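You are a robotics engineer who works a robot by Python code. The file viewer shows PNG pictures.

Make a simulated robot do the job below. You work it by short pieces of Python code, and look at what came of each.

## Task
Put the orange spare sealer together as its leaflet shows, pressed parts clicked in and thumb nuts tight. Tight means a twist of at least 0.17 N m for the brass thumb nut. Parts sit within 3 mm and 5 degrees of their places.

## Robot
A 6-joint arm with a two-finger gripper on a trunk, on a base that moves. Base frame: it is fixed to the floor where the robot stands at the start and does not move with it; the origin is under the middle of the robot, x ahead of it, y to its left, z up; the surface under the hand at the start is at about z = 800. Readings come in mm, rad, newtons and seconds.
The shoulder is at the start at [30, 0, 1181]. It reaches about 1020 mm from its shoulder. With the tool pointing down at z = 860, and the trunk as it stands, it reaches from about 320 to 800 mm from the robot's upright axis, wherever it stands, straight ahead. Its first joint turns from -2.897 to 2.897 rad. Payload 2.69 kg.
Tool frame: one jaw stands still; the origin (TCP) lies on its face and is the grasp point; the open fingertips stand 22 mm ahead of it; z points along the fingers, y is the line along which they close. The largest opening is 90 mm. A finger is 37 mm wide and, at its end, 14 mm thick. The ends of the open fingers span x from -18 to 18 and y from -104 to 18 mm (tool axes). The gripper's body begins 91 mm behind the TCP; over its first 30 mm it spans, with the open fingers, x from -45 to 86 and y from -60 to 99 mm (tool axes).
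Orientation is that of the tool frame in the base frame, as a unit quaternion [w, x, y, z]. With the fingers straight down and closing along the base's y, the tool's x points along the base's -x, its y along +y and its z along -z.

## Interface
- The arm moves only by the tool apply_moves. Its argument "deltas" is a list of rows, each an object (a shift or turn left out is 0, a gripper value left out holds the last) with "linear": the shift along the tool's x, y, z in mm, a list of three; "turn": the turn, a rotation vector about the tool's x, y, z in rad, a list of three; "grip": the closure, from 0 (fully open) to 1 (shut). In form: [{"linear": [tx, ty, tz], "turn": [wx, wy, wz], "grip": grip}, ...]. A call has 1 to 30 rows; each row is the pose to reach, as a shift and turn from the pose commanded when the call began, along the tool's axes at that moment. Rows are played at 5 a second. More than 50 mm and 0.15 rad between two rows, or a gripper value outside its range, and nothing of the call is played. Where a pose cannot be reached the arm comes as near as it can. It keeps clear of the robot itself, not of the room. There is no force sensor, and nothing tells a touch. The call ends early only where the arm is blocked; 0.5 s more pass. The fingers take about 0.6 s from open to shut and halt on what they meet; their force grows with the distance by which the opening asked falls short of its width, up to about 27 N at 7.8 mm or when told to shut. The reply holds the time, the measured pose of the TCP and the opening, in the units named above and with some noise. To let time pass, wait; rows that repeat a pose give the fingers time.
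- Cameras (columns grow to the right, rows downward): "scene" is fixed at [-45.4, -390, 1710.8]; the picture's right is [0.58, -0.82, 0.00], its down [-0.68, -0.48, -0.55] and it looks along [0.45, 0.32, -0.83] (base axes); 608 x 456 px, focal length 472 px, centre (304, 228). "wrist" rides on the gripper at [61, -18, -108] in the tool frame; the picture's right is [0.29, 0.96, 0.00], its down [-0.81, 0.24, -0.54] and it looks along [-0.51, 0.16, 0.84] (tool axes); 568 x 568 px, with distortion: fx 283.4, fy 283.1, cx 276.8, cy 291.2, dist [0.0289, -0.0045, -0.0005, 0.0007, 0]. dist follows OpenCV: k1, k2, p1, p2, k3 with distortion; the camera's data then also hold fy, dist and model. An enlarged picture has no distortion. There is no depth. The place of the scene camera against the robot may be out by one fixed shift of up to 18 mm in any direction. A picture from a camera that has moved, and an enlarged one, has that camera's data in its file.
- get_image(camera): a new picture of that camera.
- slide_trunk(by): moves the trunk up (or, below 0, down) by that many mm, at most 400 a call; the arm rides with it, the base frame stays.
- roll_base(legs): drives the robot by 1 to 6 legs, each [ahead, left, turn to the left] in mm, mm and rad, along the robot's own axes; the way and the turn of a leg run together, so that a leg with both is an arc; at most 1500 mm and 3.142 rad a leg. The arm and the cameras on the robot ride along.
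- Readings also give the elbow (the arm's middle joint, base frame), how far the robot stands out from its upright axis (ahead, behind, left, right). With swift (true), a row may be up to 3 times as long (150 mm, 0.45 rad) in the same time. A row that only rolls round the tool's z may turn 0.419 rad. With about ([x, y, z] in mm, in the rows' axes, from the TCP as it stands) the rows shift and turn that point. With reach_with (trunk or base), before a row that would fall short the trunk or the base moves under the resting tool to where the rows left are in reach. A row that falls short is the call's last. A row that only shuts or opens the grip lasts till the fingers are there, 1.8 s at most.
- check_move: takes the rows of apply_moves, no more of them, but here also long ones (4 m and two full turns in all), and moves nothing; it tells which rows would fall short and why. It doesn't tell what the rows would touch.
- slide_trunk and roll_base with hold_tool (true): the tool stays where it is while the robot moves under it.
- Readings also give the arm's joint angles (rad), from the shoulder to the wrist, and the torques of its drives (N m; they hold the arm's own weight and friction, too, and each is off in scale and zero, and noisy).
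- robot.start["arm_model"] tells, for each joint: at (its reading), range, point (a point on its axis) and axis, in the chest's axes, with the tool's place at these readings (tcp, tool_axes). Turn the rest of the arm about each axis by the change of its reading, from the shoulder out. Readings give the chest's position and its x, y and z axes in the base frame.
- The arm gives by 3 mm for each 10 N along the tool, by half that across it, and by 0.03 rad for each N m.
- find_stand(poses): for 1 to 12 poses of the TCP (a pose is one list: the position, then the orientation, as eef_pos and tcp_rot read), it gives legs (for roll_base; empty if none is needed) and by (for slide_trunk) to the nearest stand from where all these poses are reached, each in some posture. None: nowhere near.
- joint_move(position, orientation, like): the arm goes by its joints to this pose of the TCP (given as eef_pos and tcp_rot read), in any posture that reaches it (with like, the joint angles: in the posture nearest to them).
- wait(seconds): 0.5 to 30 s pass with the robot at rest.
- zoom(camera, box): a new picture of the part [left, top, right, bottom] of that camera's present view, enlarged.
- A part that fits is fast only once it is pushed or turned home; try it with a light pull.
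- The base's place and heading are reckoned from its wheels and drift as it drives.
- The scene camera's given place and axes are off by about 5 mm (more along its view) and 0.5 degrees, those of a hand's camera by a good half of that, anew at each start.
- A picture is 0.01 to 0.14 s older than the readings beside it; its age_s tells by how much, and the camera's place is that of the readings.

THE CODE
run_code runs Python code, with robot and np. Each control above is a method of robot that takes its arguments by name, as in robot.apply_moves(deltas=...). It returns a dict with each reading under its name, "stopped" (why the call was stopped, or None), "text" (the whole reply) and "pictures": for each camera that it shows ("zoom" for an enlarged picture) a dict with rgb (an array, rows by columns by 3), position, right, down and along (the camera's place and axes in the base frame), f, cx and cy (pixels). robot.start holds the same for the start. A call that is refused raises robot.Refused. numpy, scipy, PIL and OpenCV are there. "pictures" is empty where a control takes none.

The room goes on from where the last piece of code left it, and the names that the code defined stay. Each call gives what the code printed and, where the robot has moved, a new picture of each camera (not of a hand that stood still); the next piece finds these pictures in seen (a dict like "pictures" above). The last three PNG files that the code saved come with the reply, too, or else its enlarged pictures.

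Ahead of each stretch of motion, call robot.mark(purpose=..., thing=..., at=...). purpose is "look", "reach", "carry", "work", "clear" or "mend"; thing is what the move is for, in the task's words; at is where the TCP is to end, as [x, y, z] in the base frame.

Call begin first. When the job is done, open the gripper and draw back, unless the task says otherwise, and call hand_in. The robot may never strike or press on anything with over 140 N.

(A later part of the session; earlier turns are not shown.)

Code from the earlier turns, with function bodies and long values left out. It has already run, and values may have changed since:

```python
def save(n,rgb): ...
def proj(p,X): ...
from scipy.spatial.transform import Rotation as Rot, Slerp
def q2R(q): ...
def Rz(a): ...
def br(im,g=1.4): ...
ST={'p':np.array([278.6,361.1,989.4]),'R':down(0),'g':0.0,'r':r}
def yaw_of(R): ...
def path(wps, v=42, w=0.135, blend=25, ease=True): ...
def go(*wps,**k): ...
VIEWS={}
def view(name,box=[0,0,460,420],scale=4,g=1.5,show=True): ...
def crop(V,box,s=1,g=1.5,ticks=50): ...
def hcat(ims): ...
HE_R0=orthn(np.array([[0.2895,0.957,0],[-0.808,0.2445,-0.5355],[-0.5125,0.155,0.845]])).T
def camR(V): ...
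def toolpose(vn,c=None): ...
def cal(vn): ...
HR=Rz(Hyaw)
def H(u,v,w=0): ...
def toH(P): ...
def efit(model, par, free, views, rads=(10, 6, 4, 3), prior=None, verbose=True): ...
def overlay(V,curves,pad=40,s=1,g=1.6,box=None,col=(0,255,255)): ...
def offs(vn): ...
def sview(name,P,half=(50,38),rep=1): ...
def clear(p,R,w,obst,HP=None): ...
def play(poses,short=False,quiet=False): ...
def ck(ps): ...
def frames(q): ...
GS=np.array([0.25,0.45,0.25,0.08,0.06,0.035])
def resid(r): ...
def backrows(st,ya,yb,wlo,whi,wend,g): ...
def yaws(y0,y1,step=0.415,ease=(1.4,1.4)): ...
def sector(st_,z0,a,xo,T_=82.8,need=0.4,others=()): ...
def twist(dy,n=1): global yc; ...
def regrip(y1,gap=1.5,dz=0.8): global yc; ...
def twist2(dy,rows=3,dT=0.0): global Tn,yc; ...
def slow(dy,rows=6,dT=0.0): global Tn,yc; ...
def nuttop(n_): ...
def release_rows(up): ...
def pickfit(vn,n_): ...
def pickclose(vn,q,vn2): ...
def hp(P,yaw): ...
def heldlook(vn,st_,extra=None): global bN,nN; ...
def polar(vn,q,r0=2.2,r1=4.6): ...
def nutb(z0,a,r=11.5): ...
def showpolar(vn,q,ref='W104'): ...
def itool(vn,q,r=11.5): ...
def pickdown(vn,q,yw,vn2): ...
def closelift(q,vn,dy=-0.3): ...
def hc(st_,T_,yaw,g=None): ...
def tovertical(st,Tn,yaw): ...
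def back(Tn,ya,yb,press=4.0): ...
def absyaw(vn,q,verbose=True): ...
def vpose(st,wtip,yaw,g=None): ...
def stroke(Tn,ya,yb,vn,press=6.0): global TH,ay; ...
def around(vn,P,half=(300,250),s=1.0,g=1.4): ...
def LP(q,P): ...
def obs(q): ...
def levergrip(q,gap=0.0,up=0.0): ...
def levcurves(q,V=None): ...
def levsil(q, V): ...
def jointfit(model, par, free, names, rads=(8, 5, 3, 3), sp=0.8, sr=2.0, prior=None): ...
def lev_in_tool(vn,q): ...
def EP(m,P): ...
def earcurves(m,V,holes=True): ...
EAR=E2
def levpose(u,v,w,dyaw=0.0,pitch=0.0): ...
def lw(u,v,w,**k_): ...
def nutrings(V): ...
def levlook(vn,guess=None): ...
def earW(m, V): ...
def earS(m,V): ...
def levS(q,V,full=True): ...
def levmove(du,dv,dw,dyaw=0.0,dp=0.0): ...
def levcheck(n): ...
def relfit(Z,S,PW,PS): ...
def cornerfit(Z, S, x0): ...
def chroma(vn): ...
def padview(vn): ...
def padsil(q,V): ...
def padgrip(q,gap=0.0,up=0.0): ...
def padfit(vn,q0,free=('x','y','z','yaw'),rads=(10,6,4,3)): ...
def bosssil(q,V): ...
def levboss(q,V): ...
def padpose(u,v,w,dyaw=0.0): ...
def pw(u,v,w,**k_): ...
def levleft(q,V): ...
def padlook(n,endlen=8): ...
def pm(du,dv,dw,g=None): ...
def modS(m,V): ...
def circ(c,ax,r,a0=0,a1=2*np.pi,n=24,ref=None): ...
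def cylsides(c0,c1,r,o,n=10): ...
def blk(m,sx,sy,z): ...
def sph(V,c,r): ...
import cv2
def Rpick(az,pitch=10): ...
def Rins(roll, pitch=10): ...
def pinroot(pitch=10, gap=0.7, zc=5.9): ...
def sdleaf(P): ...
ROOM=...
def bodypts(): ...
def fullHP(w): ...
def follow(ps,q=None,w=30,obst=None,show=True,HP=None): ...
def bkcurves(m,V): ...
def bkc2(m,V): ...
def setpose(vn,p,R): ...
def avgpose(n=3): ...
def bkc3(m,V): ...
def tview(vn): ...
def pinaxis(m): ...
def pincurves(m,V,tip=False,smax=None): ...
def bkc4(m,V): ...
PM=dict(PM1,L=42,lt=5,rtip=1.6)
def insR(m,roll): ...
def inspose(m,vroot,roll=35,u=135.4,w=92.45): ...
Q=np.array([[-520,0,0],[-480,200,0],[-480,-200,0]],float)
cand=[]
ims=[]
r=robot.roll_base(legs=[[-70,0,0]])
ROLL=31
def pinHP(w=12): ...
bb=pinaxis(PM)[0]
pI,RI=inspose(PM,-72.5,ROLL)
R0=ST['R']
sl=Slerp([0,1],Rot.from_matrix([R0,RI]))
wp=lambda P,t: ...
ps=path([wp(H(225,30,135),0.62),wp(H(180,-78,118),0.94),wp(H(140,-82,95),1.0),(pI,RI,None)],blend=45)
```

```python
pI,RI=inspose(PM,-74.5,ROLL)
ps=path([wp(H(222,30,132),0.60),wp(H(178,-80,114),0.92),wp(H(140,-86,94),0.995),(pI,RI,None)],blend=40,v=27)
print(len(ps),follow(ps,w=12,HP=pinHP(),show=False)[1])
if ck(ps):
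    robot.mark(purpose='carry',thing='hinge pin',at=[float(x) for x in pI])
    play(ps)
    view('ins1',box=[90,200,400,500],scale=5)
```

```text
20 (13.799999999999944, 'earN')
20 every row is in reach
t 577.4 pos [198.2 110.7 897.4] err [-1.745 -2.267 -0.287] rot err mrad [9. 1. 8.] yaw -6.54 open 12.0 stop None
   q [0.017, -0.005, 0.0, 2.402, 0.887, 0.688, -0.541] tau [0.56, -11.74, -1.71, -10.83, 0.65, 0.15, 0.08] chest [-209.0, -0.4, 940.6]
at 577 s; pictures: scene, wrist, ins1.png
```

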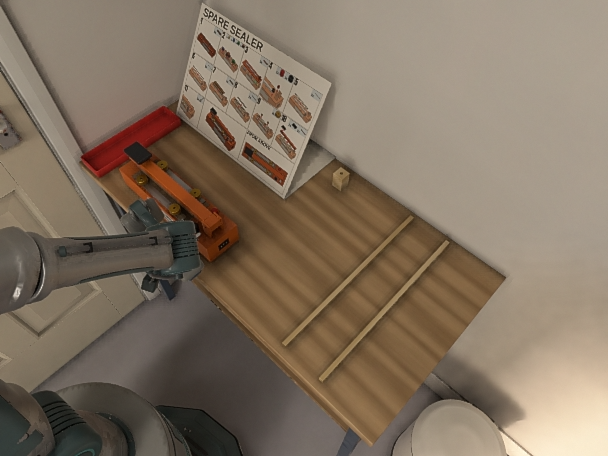

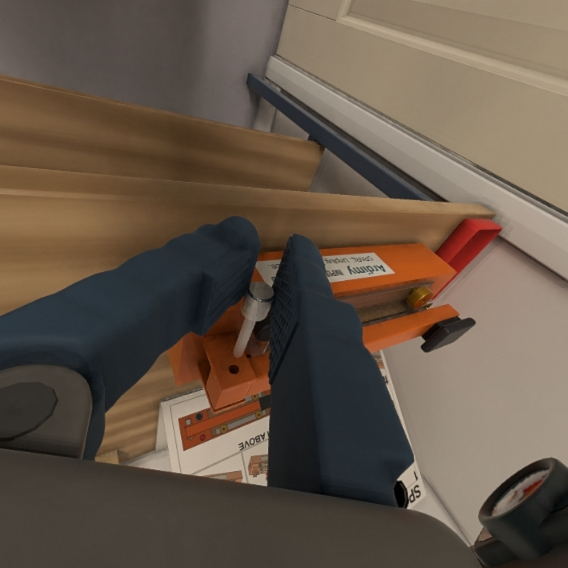

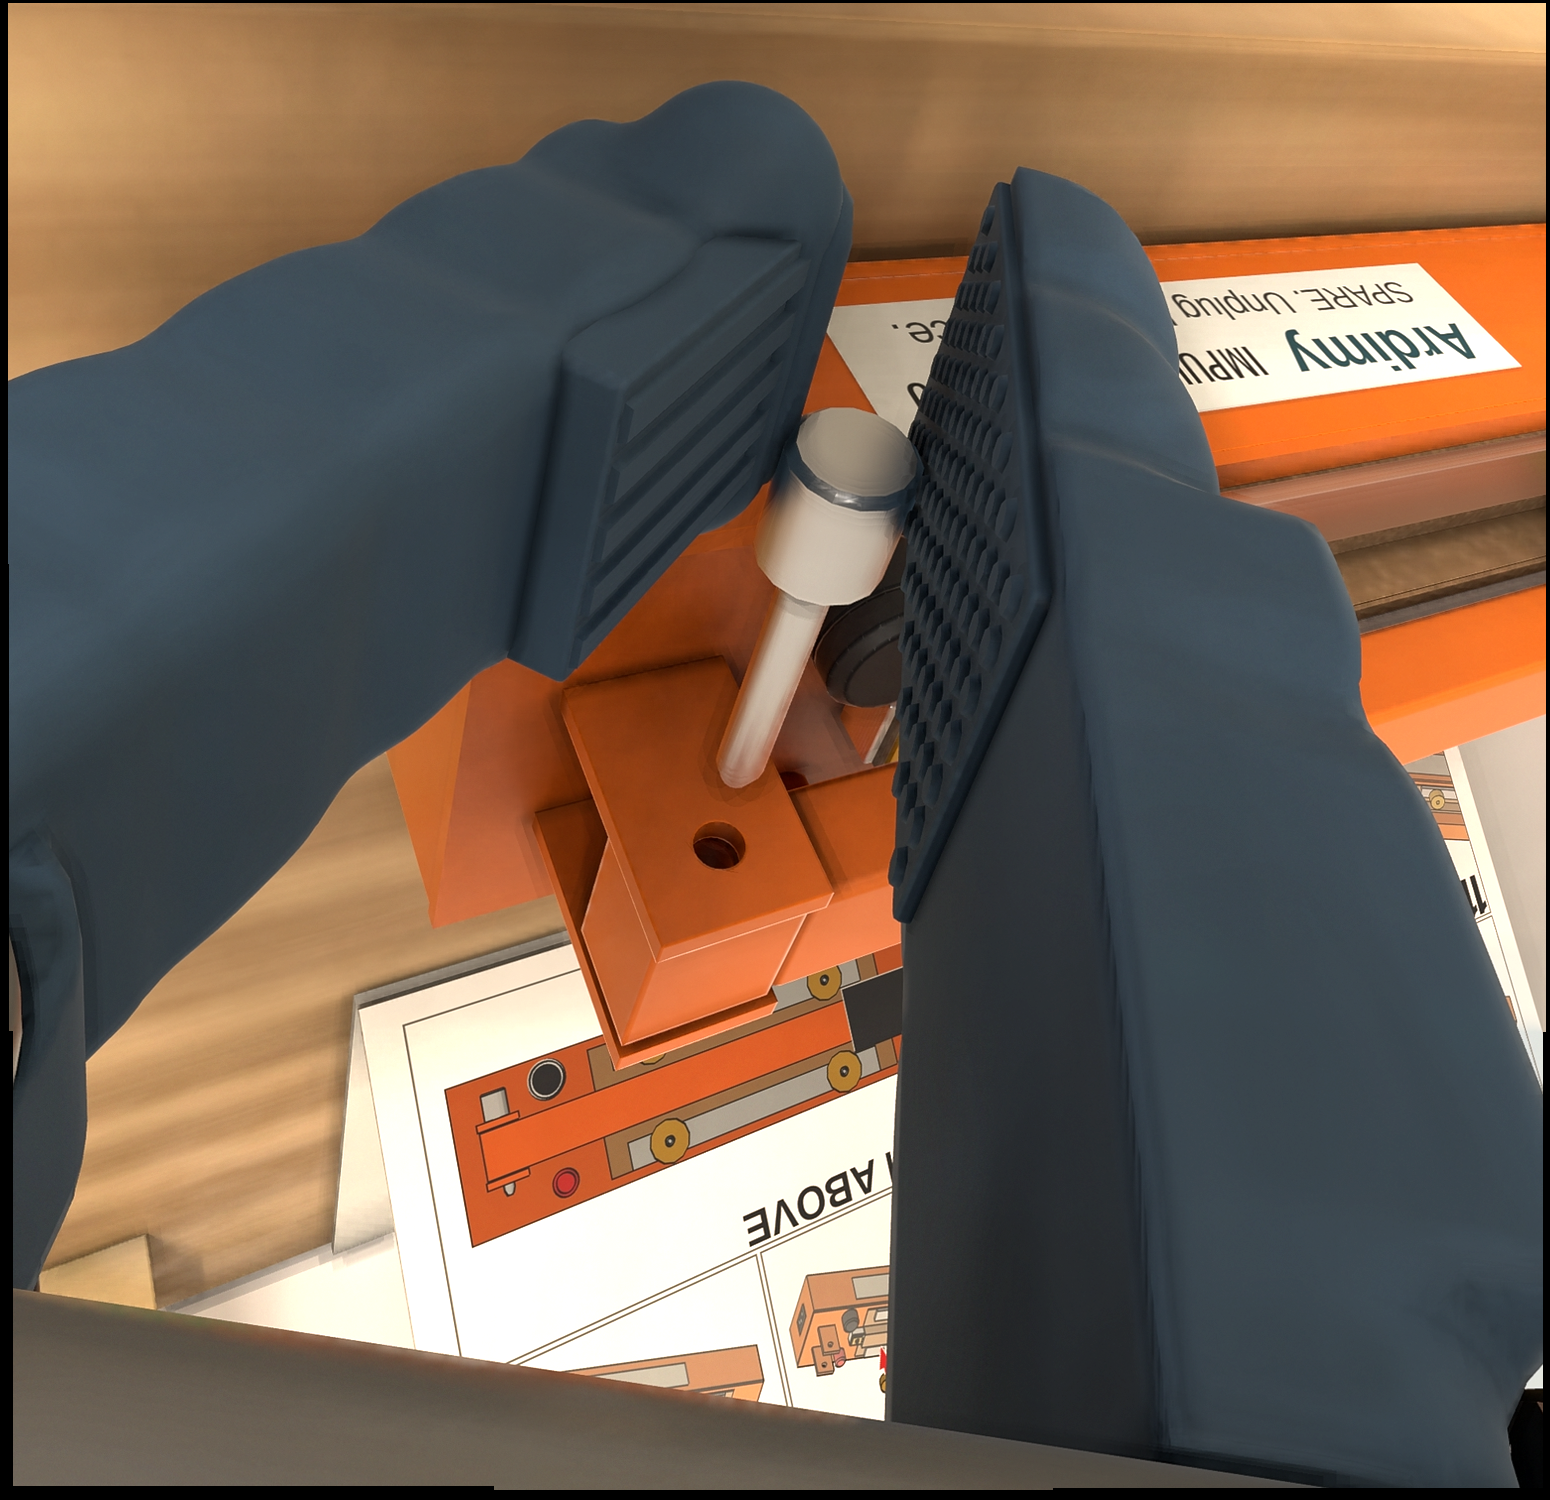

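```python
view('ins1z',box=[190,270,290,420],scale=6,show=False)
def hinge(m=EAR):
    u,v=m['u'],m['v'];yo=-(m['gi']+m['th']);top=m['top'];hl=m['hl'];P=lambda a,b,n=10:np.array([H(u+x,v+y,z) for x,y,z in np.linspace(a,b,n)])
    return [P((-hl+1,yo,top),(hl-1,yo,top)),P((-hl,yo,top-1),(-hl,yo,80)),P((hl,yo,top-1),(hl,yo,66)),P((hl,-yo,top-1),(hl,-yo,66)),P((-hl+1,-yo,top),(hl-1,-yo,top)),P((-hl+1,yo,63.3),(hl-1,yo,63.3)),
            circ(H(u,v+yo,m['hw']),HR[:,1],m['hr'],n=20,ref=[0,0,1])]
V=cal('ins1z');T=tview('ins1z')
S=sview('s_ins1',H(135,-20,92),half=(30,26),rep=2)
pa,Ra=toolpose('ins1z')
save('o.png',hcat([overlay(V,hinge(),s=1.7,g=1.3,box=[0,0,600,900]),overlay(S,hinge()+[np.array([pa+Ra@(bb+pinaxis(PM)[1]*s) for s in np.arange(0,43,6.)])],s=2.1,g=1.4,box=[0,0,360,312])]))
```

```text
at 577 s; pictures: o.png
```

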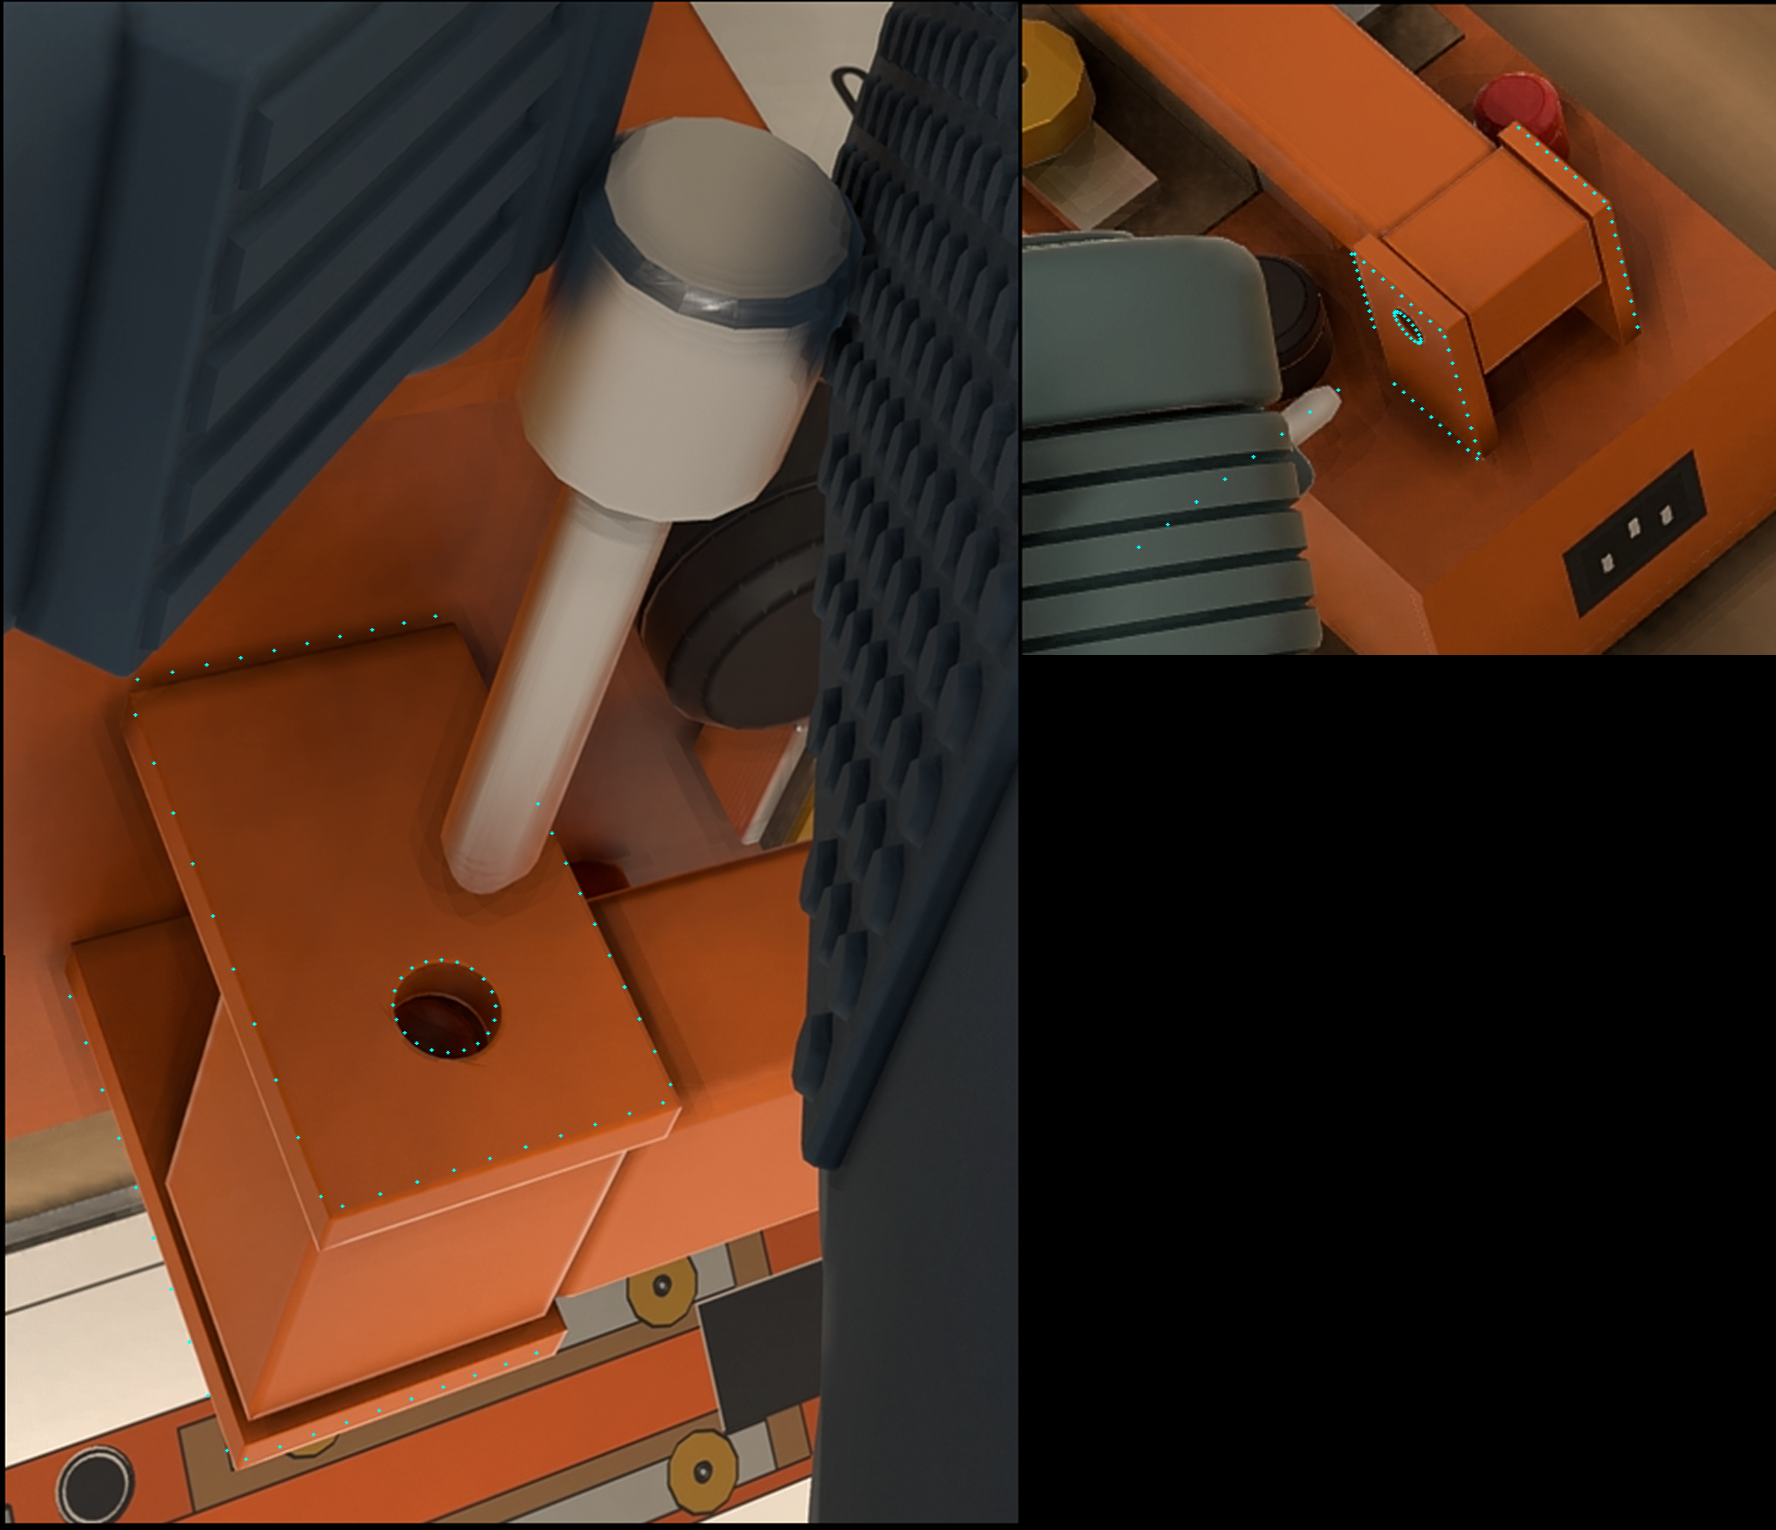

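```python
def hingeM(m,V):
    u,v=m['u'],m['v'];yo=-(m['gi']+m['th']);top=m['top'];hl=m['hl'];P=lambda a,b,n=10:np.array([H(u+x,v+y,z+m['dw']) for x,y,z in np.linspace(a,b,n)])
    yi=-m['gi']
    out=[P((-hl+1,yo,top),(hl-1,yo,top)),P((-hl,yo,top-1),(-hl,yo,85)),P((hl,yo,top-1),(hl,yo,66)),P((hl,-yo,top-1),(hl,-yo,66)),P((-hl+1,-yo,top),(hl-1,-yo,top)),
         P((hl,yi,top-1),(hl,yi,83)),P((hl,-yi,top-1),(hl,-yi,66)),P((-hl+1,-yi,top),(hl-1,-yi,top)),
         circ(H(u+m['hu'],v+yo,m['hw']+m['dw']),HR[:,1],m['hr'],n=20,ref=[0,0,1])]
    return out
E0_=dict(EAR,dw=0,hu=0,gi=14,th=4,hl=12,hr=3.4)
Ew=efit(hingeM,E0_,['u','v'],[V],rads=(10,6,4,3))
Ew2=efit(hingeM,Ew,['u','v','dw','hw','hr','hu'],[V],rads=(4,3,2))
Ew=efit(hingeM,Ew,['u','v','hw','hr','hu'],[V],rads=(4,3,2))
Es=efit(hingeM,Ew,['u','v'],[S],rads=(4,3,2))
def tipsil(t,d,o,lt,rtip,rs=3,smax=8,end=True):
    # outline of the pointed end as seen from o
    out=cylsides(t-d*(lt+smax),t-d*(lt+0.7),rs,o,6)
    e=o-t;e/=np.linalg.norm(e);ca=e@d;e1=e-d*ca;sa=np.linalg.norm(e1);e1/=sa;e2=np.cross(d,e1);k=(rs-rtip)/lt
    c=np.clip(-k*ca/sa,-1,1);a=np.arccos(c)
    for sg in (-1,1):
        n=c*e1+sg*np.sin(a)*e2;out.append(np.linspace(t-d*(lt-.5)+n*(rs-k*.5),t-d*.5+n*(rtip+k*.5),5))
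    aa=np.linspace(-a*.7,a*.7,7);out.append(t+rtip*(np.cos(aa)[:,None]*e1+np.sin(aa)[:,None]*e2))
    return out
def pinT(m,V):
    b,d=pinaxis(m);return pincurves(m,V,False,smax=25)+tipsil(b+d*m['L'],d,np.array(V['position']),m['lt'],m['rtip'])
PM3=efit(pinT,dict(PM,lt=4,rtip=1.5),['bx','by','bz','lat','L','lt','rtip'],[T],rads=(5,3,2))
b3,d3=pinaxis(PM3);tipW=pa+Ra@(b3+d3*PM3['L']);dW=Ra@d3;print('tip',toH(tipW),'dir',HR.T@dW)
def tipS(m,V): return tipsil(H(m['u'],m['v'],m['w']),dW,np.array(V['position']),m['lt'],m['rtip'],smax=3)
t0=toH(tipW);Ts=efit(tipS,dict(u=t0[0]+1,v=t0[1],w=t0[2],lt=PM3['lt'],rtip=PM3['rtip']),['u','v'],[S],rads=(4,3,2))
save('o.png',hcat([overlay(V,hingeM(Ew,V)+[pa+c@Ra.T for c in pinT(PM3,T)],s=3,g=1.3,box=[170,440,400,760]),overlay(S,hingeM(Es,S)+tipS(Ts,S),s=7,g=1.4,box=[100,110,240,230])]))
```

```text
{'u': 134.79, 'v': 1.28} n 100 med px 0.96
{'u': 134.42, 'v': 2.05, 'dw': -0.21, 'hw': 92.03, 'hr': 3.46, 'hu': 0.07} n 100 med px 0.33
{'u': 134.61, 'v': 1.55, 'hw': 92.06, 'hr': 3.45, 'hu': 0.09} n 100 med px 0.41
{'u': 135.17, 'v': 0.39} n 100 med px 0.40
{'bx': -23.12, 'by': -6.66, 'bz': 7.26, 'lat': -0.82, 'L': 41.18, 'lt': 2.88, 'rtip': 1.86} n 97 med px 0.14
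tip [137.053 -35.095  92.788] dir [-0.006  1.    -0.002]
{'u': 137.03, 'v': -35.05} n 29 med px 0.28
at 577 s; pictures: o.png
```

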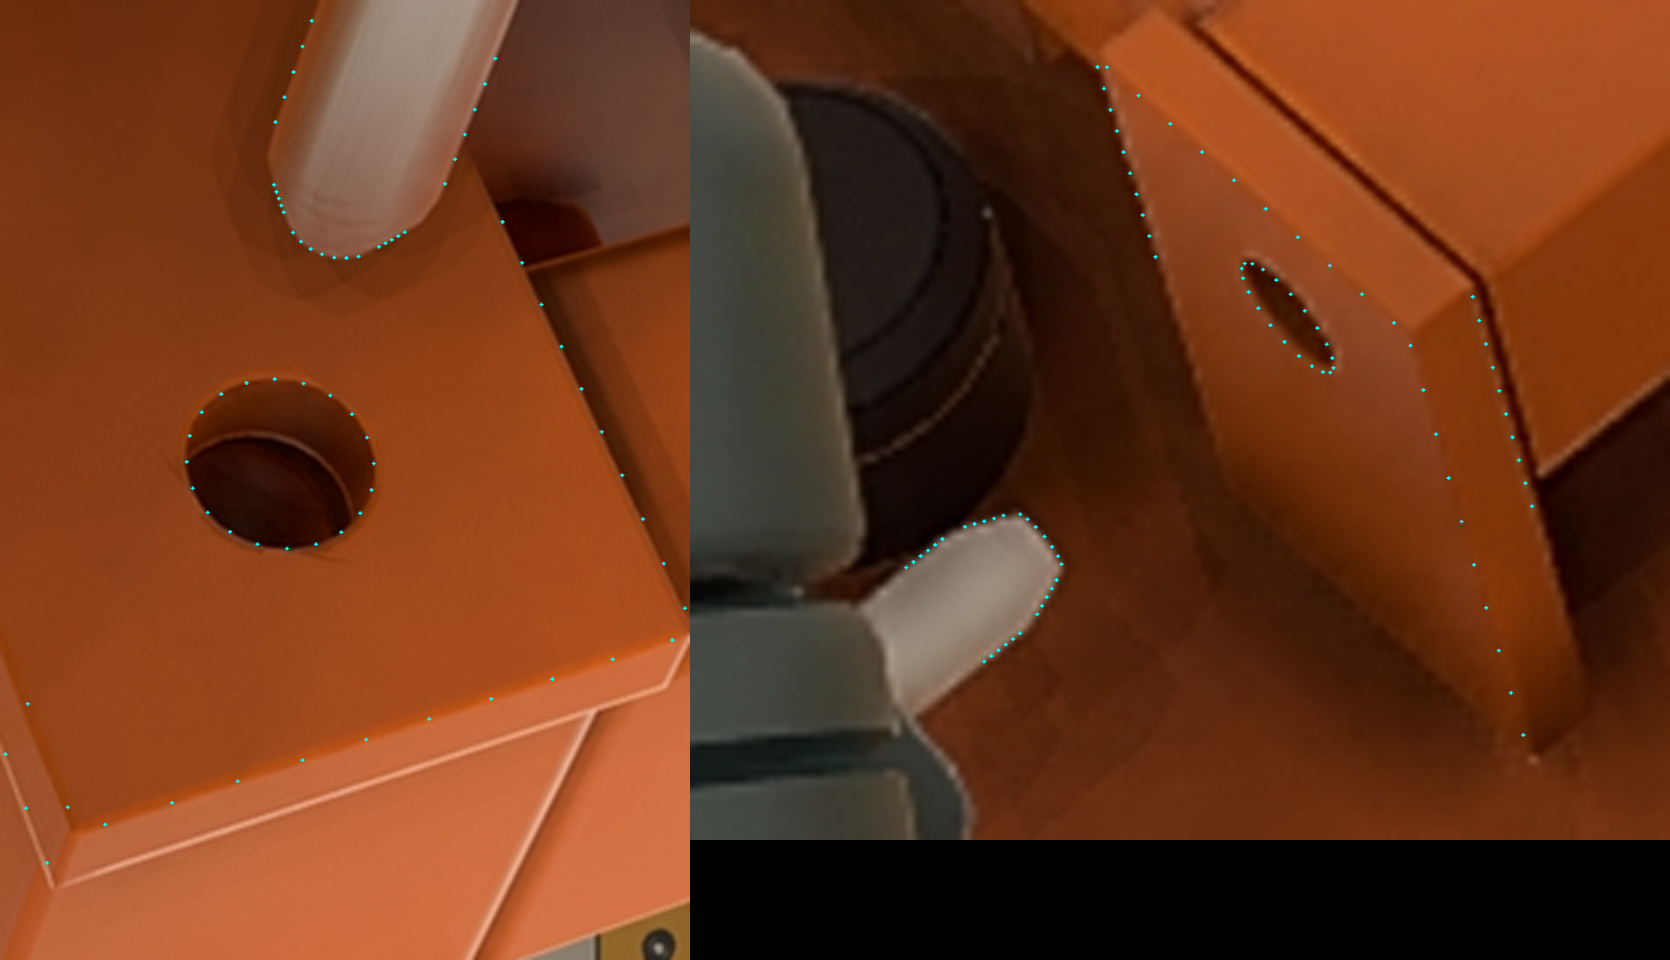

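```python
def tri(relW,oW,relS,oS,tipH):
    a=tipH-toH(oW);a/=np.linalg.norm(a);c=tipH-toH(oS);c/=np.linalg.norm(c)
    x=np.linalg.lstsq(np.stack([a,-c],1),relS-relW,rcond=None)[0];p1=relW+a*x[0];p2=relS+c*x[1]
    print('rays',a.round(2),c.round(2),'moves',x.round(2),'wrist',p1.round(2),'scene',p2.round(2));return (2*p1+p2)/3
holeof=lambda E:np.array([E['u']+E['hu'],E['v']-18,E['hw']+E['dw']])
rel=tri(toH(tipW)-holeof(Ew),V['position'],np.array([Ts['u'],Ts['v'],Ts['w']])-holeof(Es),S['position'],t0);print(rel)
# lever hole behind the ear's
c0=holeof(Ew);ov=[circ(H(*(c0+[0,4,0])),HR[:,1],3.45,n=30),circ(H(*(c0+[0,5,0])),HR[:,1],3.45,n=30)]
c_=proj(V,H(*c0)[None])[0];bx=[int(c_[0]-50),int(c_[1]-50),int(c_[0]+50),int(c_[1]+50)]
im=crop(V,bx,8,2.6)
save('o.png',hcat([im,overlay(V,ov,s=8,g=2.6,box=bx)]))
```

```text
rays [-0.37  0.82 -0.44] [-0.51  0.24 -0.82] moves [1.73 0.71] wrist [  1.71 -17.23  -0.04] scene [  1.41 -17.27   0.14]
[  1.61  -17.244   0.023]
at 577 s; pictures: o.png
```

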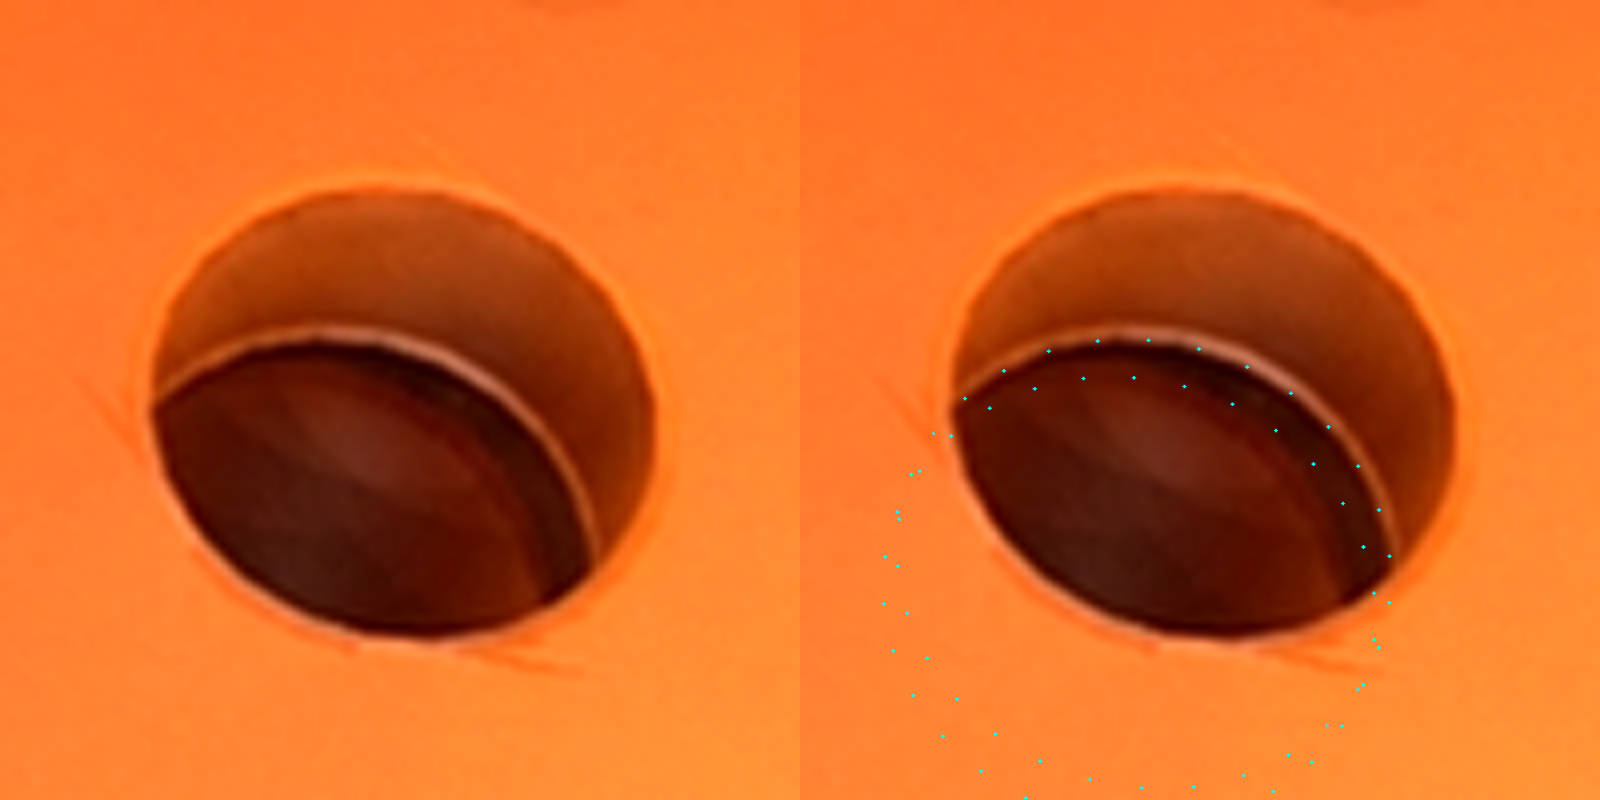

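```python
PM=dict(PM3);bb,dd=pinaxis(PM);TIPT=bb+dd*PM['L']
def tipmove(dH,dR=np.eye(3),about=None):
    a=TIPT if about is None else about;R=dR@ST['R'];return ST['p']+ST['R']@a+HR@np.array(dH,float)-R@a,R
dRz=Rz(-0.005)
pm,Rm=tipmove([-1.5,6,0.05],dRz);pe,Re=tipmove([-1.5,14.7,0.05],dRz)
robot.mark(purpose='carry',thing='hinge pin',at=[float(x) for x in pe])
go((pm,Rm,None),(pe,Re,None),v=6,blend=3)
def measure(nm,box=[190,270,290,420],tip=True):
    global V,T,S,pa,Ra,Ew,Es,dW
    view(nm,box=box,scale=6,show=False);V=cal(nm);T=tview(nm);S=sview('s_'+nm,H(135,-20,92),half=(30,26),rep=2);pa,Ra=toolpose(nm)
    def hm(m,V): return hingeM(m,V)[:None if tip else -1]
    Ew=efit(hm,Ew,['u','v'],[V],rads=(10,6,4,3));Es=efit(hm,Es,['u','v'],[S],rads=(4,3,2))
    b,d=pinaxis(PM);dW=Ra@d;t=toH(pa+Ra@(b+d*PM['L']));print('tip rel (wrist)',(t-holeof(Ew)).round(2),'dir',(HR.T@dW).round(4),'offs',(HR.T@offs(nm)[0]).round(2));return t
t0=measure('ins2')
PM4=efit(pinT,PM,['bx','by','lat','pit'],[T],rads=(5,3,2))
ts=t0-holeof(Ew)+holeof(Es)+[-0.6,1.2,0]
Ts=efit(tipS,dict(u=ts[0],v=ts[1],w=ts[2],lt=PM['lt'],rtip=PM['rtip']),['u','v'],[S],rads=(4,3,2))
rel=tri(t0-holeof(Ew),V['position'],np.array([Ts['u'],Ts['v'],Ts['w']])-holeof(Es),S['position'],t0);print(rel)
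EB=resid(ST['r']);print(EB)
save('o.png',hcat([overlay(V,hingeM(Ew,V)+[pa+c@Ra.T for c in pinT(PM,T)],s=3,g=1.3,box=[170,400,400,720]),overlay(S,hingeM(Es,S)+tipS(Ts,S),s=7,g=1.4,box=[100,110,240,230])]))
```

```text
t 578.5 pos [213.1 110.4 898.5] err [-1.676 -2.37   0.763] rot err mrad [ 2. -2.  3.] yaw -6.98 open 12.0 stop None
   q [0.012, 0.023, 0.0, 2.367, 0.876, 0.679, -0.52] tau [0.0, -14.11, -1.6, -10.27, 0.64, 0.04, 0.05] chest [-208.8, -0.4, 940.6]
{'u': 135.11, 'v': 1.62} n 94 med px 0.57
{'u': 135.12, 'v': 0.43} n 100 med px 0.47
tip rel (wrist) [ 1.35 -3.59  1.45] dir [0.003 1.    0.001] offs [ 2.63 -1.14  0.68]
{'bx': -23.12, 'by': -6.67, 'lat': -0.82, 'pit': 9.96} n 97 med px 0.12
{'u': 136.43, 'v': -19.08} n 29 med px 0.30
rays [-0.36  0.82 -0.44] [-0.51  0.25 -0.82] moves [3.05 1.72] wrist [ 0.24 -1.08  0.1 ] scene [ 0.34 -1.07  0.04]
[ 0.277 -1.079  0.083]
[-0.643 -1.249  0.215  0.097 -0.105 -0.019]
at 579 s; pictures: scene, wrist, o.png
```

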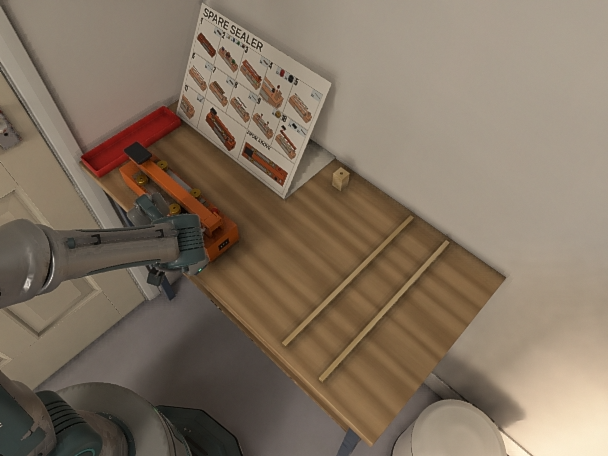

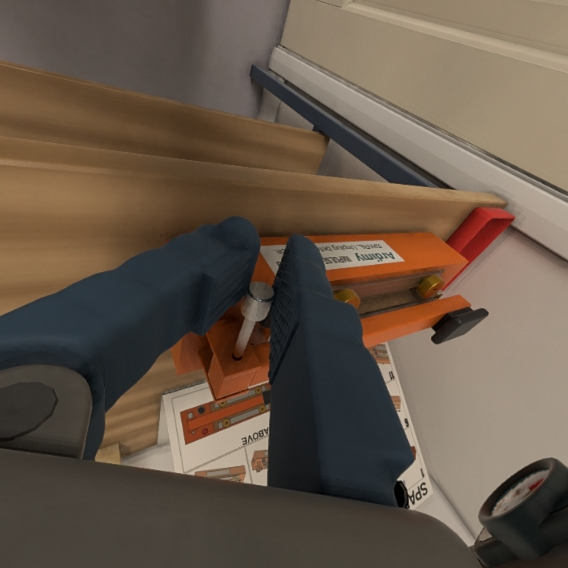

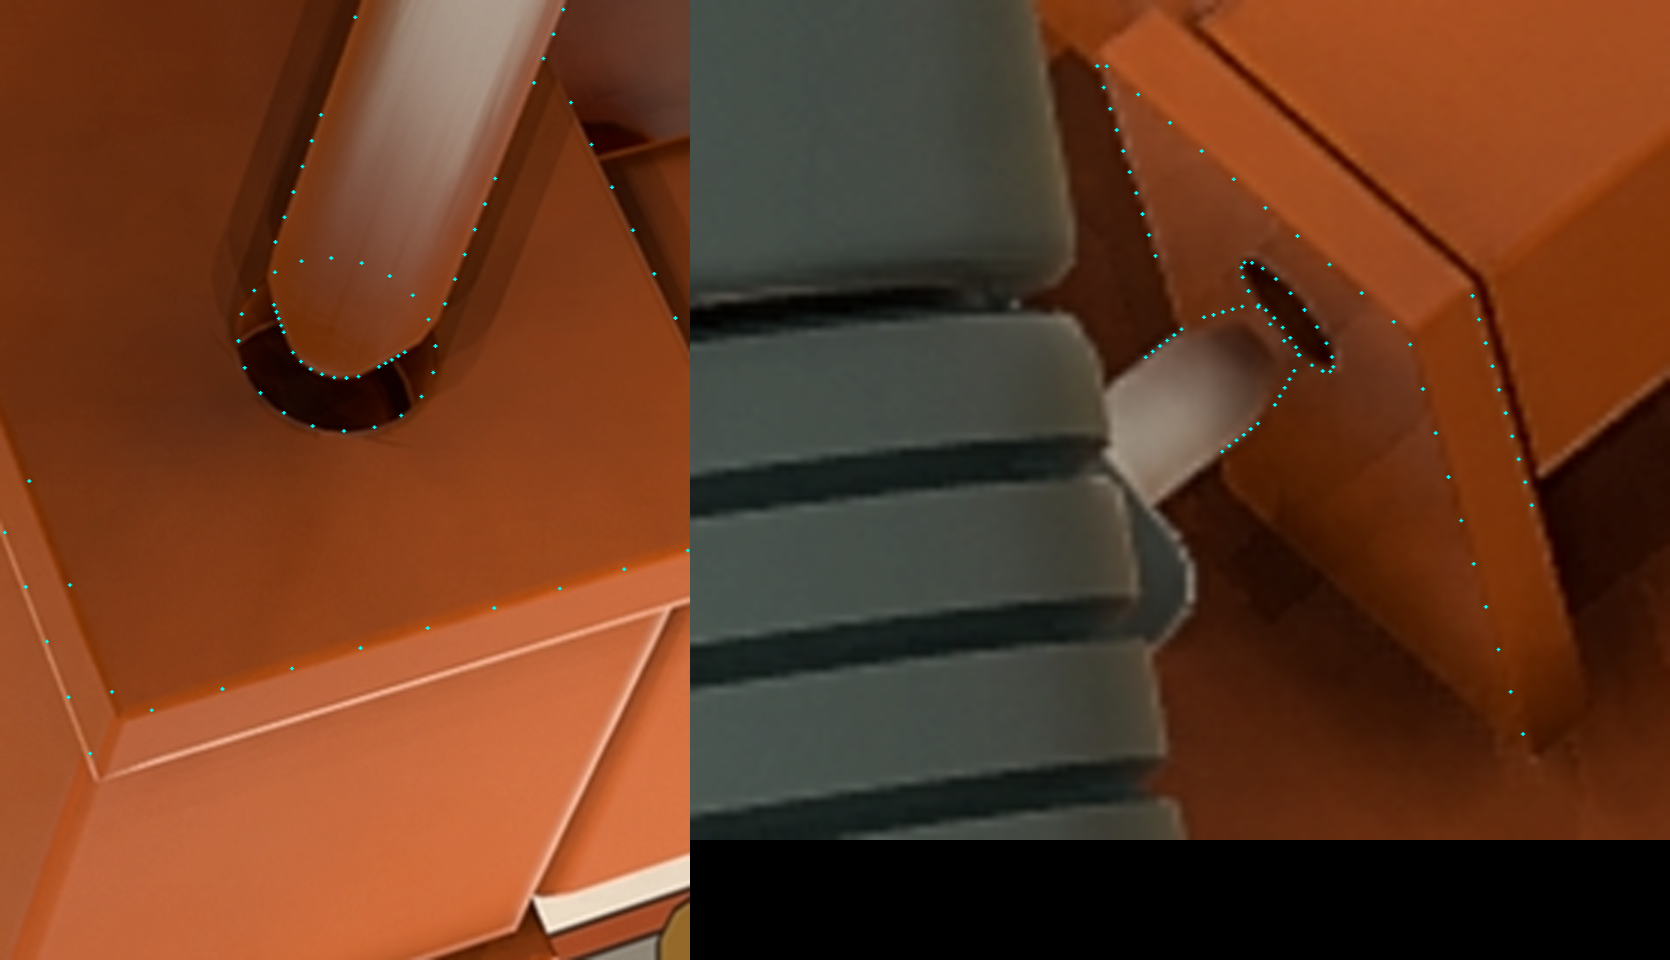

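```python
p1,R1=tipmove([-0.3,1.8,-0.4]);p2,_=tipmove([-0.2,12,-0.4])
robot.mark(purpose='work',thing='hinge pin',at=[float(x) for x in p2])
go((p1,R1,None),(p2,R1,None),v=2.5,blend=1)
def force(e0,r=None,b=None):
    r=ST['r'] if r is None else r;e=resid(r)-e0;ax,pt,Rs,tcp=frames(r['joint angles']);P=tcp+q2R(r['tcp_rot'])@(bb if b is None else b)
    J=np.array([np.r_[np.cross(a,(P-o)/1000),a] for a,o in zip(ax,pt)])
    x=np.linalg.lstsq(np.vstack([-J/GS[:,None],np.diag([0,0,0,1/0.15,1/0.15,1/0.15])]),np.r_[e/GS,np.zeros(6)],rcond=None)[0]
    print('force on hand (u,v,w)',(HR.T@x[:3]).round(1),'moment',(HR.T@x[3:]).round(2),'e',e.round(2))
force(EB)
t0=measure('ins3',tip=False)
PM4=efit(lambda m,V:pincurves(m,V,smax=22),PM,['bx','by','lat'],[T],rads=(5,3,2))
save('o.png',hcat([overlay(V,hingeM(Ew,V)+[pa+c@Ra.T for c in pincurves(PM,T,smax=25)],s=1.7,g=1.3,box=[0,0,600,900]),overlay(S,hingeM(Es,S),s=2.1,g=1.4,box=[0,0,360,312])]))
```

```text
t 580.1 pos [225.9 109.1 898.4] err [-0.792 -2.233  1.063] rot err mrad [ 2. -0.  2.] yaw -7.14 open 12.0 stop None
   q [0.016, 0.049, 0.0, 2.334, 0.869, 0.686, -0.513] tau [0.63, -13.69, -1.39, -11.47, 0.57, 0.1, 0.04] chest [-208.8, -0.4, 940.6]
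force on hand (u,v,w) [-0.8 -1.2 -0.8] moment [ 0.29 -0.07 -0.21] e [ 0.63  1.29 -1.15 -0.08  0.06 -0.01]
{'u': 134.59, 'v': 2.23} n 77 med px 1.01
{'u': 135.44, 'v': 0.21} n 74 med px 0.34
tip rel (wrist) [0.75 8.97 1.78] dir [0.003 1.    0.   ] offs [1.72 0.03 1.45]
{'bx': -23.08, 'by': -6.79, 'lat': -1.44} n 68 med px 0.29
at 580 s; pictures: scene, wrist, o.png
```

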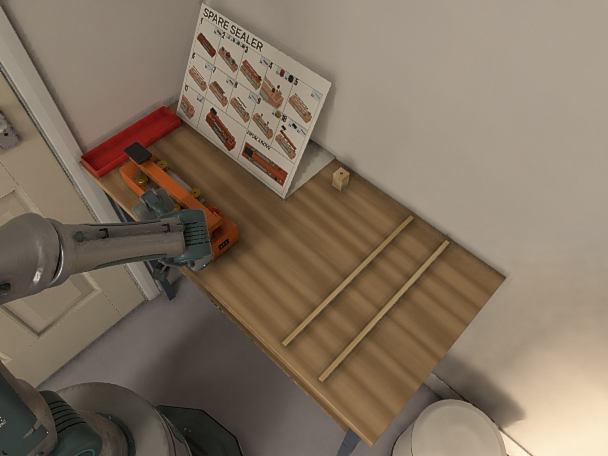

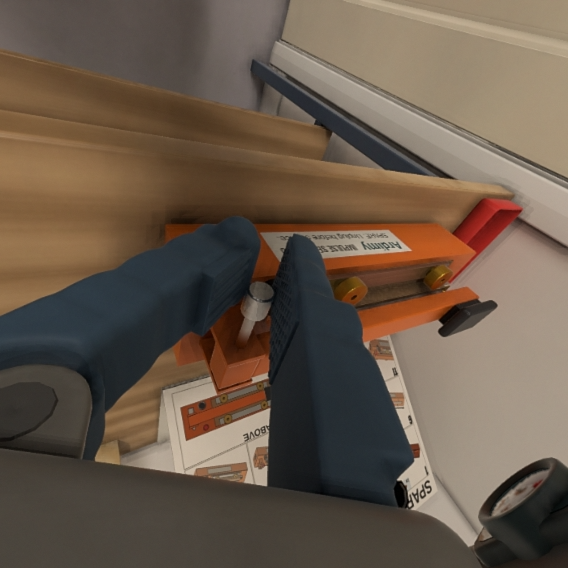

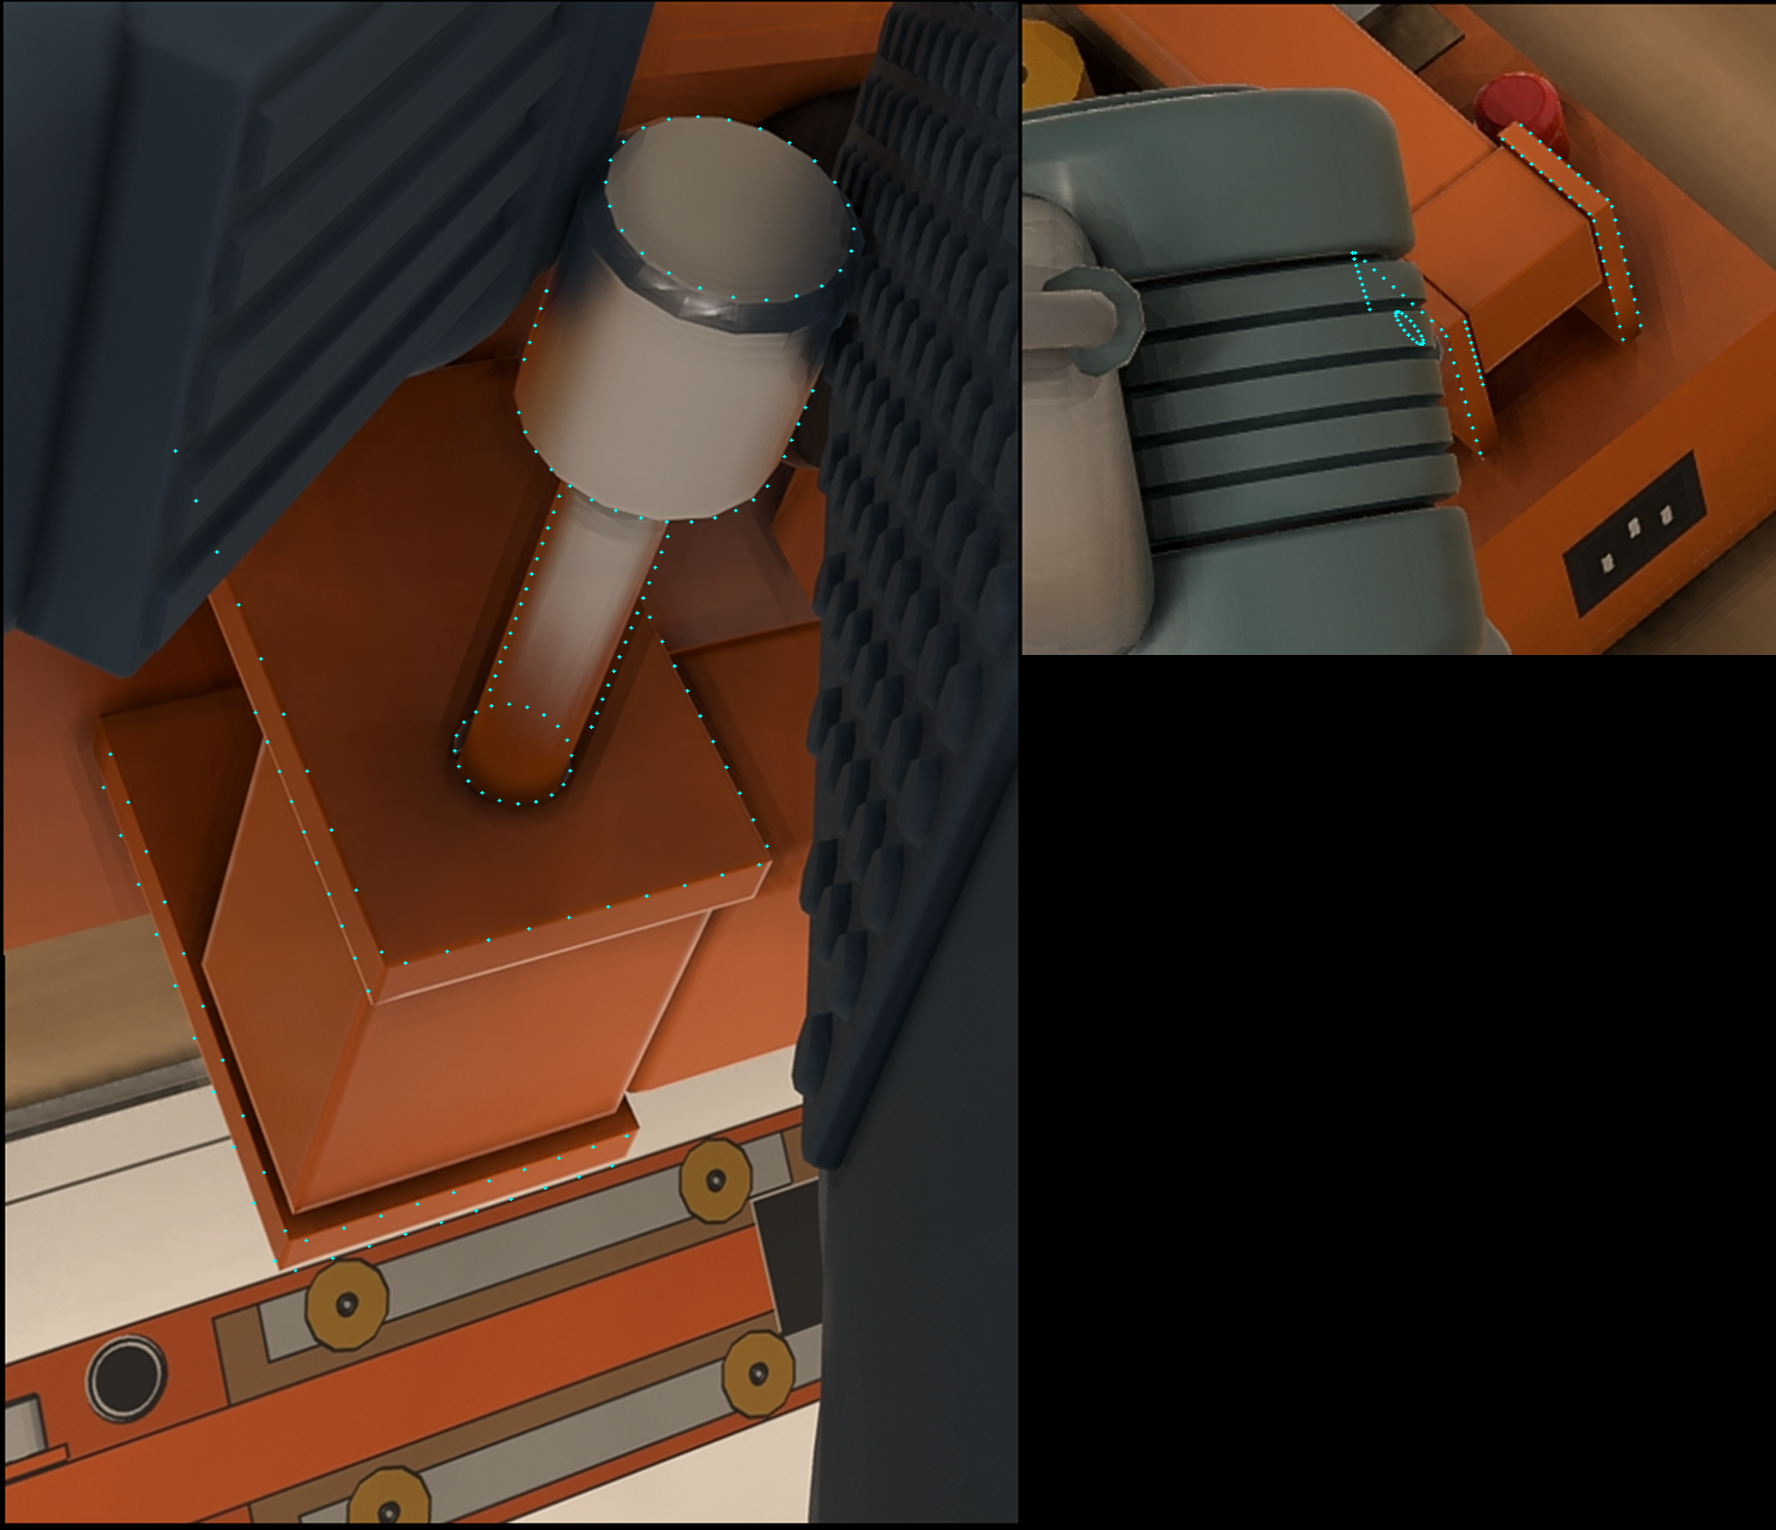

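```python
p1,R1=tipmove([0.45,4,-0.45]);p2,_=tipmove([0.45,25.5,-0.45])
robot.mark(purpose='work',thing='hinge pin',at=[float(x) for x in p2])
go((p1,R1,None),(p2,R1,None),v=3.5,blend=1)
force(EB)
view('ins4',box=[170,240,300,400],scale=6,show=False);V=cal('ins4');T=tview('ins4');S=sview('s_ins4',H(135,0,92),half=(30,26),rep=2);pa,Ra=toolpose('ins4')
def hingeV(m,V):
    u,v=m['u'],m['v'];yo=-18;top=m['top'];hl=m['hl'];P=lambda a,b,n=10:np.array([H(u+x,v+y,z+m['dw']) for x,y,z in np.linspace(a,b,n)])
    return [P((0,yo,top),(hl-1,yo,top)),P((hl,yo,top-1),(hl,yo,92)),P((hl,18,top-1),(hl,18,76)),P((-4,18,top),(hl-1,18,top)),P((hl,14,top-1),(hl,14,76)),P((-4,14,top),(hl-1,14,top))]
Ew=efit(hingeV,Ew,['u','v'],[V],rads=(10,6,4,3))
PM4=efit(lambda m,V:pincurves(m,V,smax=0),PM,['bx','by'],[T],rads=(5,3,2))
print('root rel',(toH(pa+Ra@pinaxis(PM4)[0])-holeof(Ew)).round(2),'offs',(HR.T@offs('ins4')[0]).round(2))
save('o.png',hcat([overlay(V,hingeV(Ew,V)+[pa+c@Ra.T for c in pincurves(PM,T,smax=0)],s=1.4,g=1.5,box=[0,0,780,960]),crop(S,[0,0,360,312],2,1.4)]))
```

```text
t 582.2 pos [249.3 106.3 897.5] err [-2.592 -1.112  0.613] rot err mrad [ 2. -1.  4.] yaw -7.01 open 12.0 stop None
   q [0.024, 0.105, 0.0, 2.265, 0.857, 0.698, -0.508] tau [1.71, -16.28, -1.53, -11.75, 0.59, -0.2, 0.05] chest [-208.7, -0.2, 940.5]
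force on hand (u,v,w) [-3.  -1.2 -1.9] moment [ 0.22 -0.17 -0.19] e [ 1.71  0.55 -1.35 -0.07 -0.23  0.  ]
{'u': 133.91, 'v': 3.02} n 49 med px 0.37
{'bx': -23.14, 'by': -6.75} n 40 med px 0.44
root rel [ 1.91 -9.89  0.79] offs [ 1.8  -2.38  0.97]
at 582 s; pictures: scene, wrist, o.png
```

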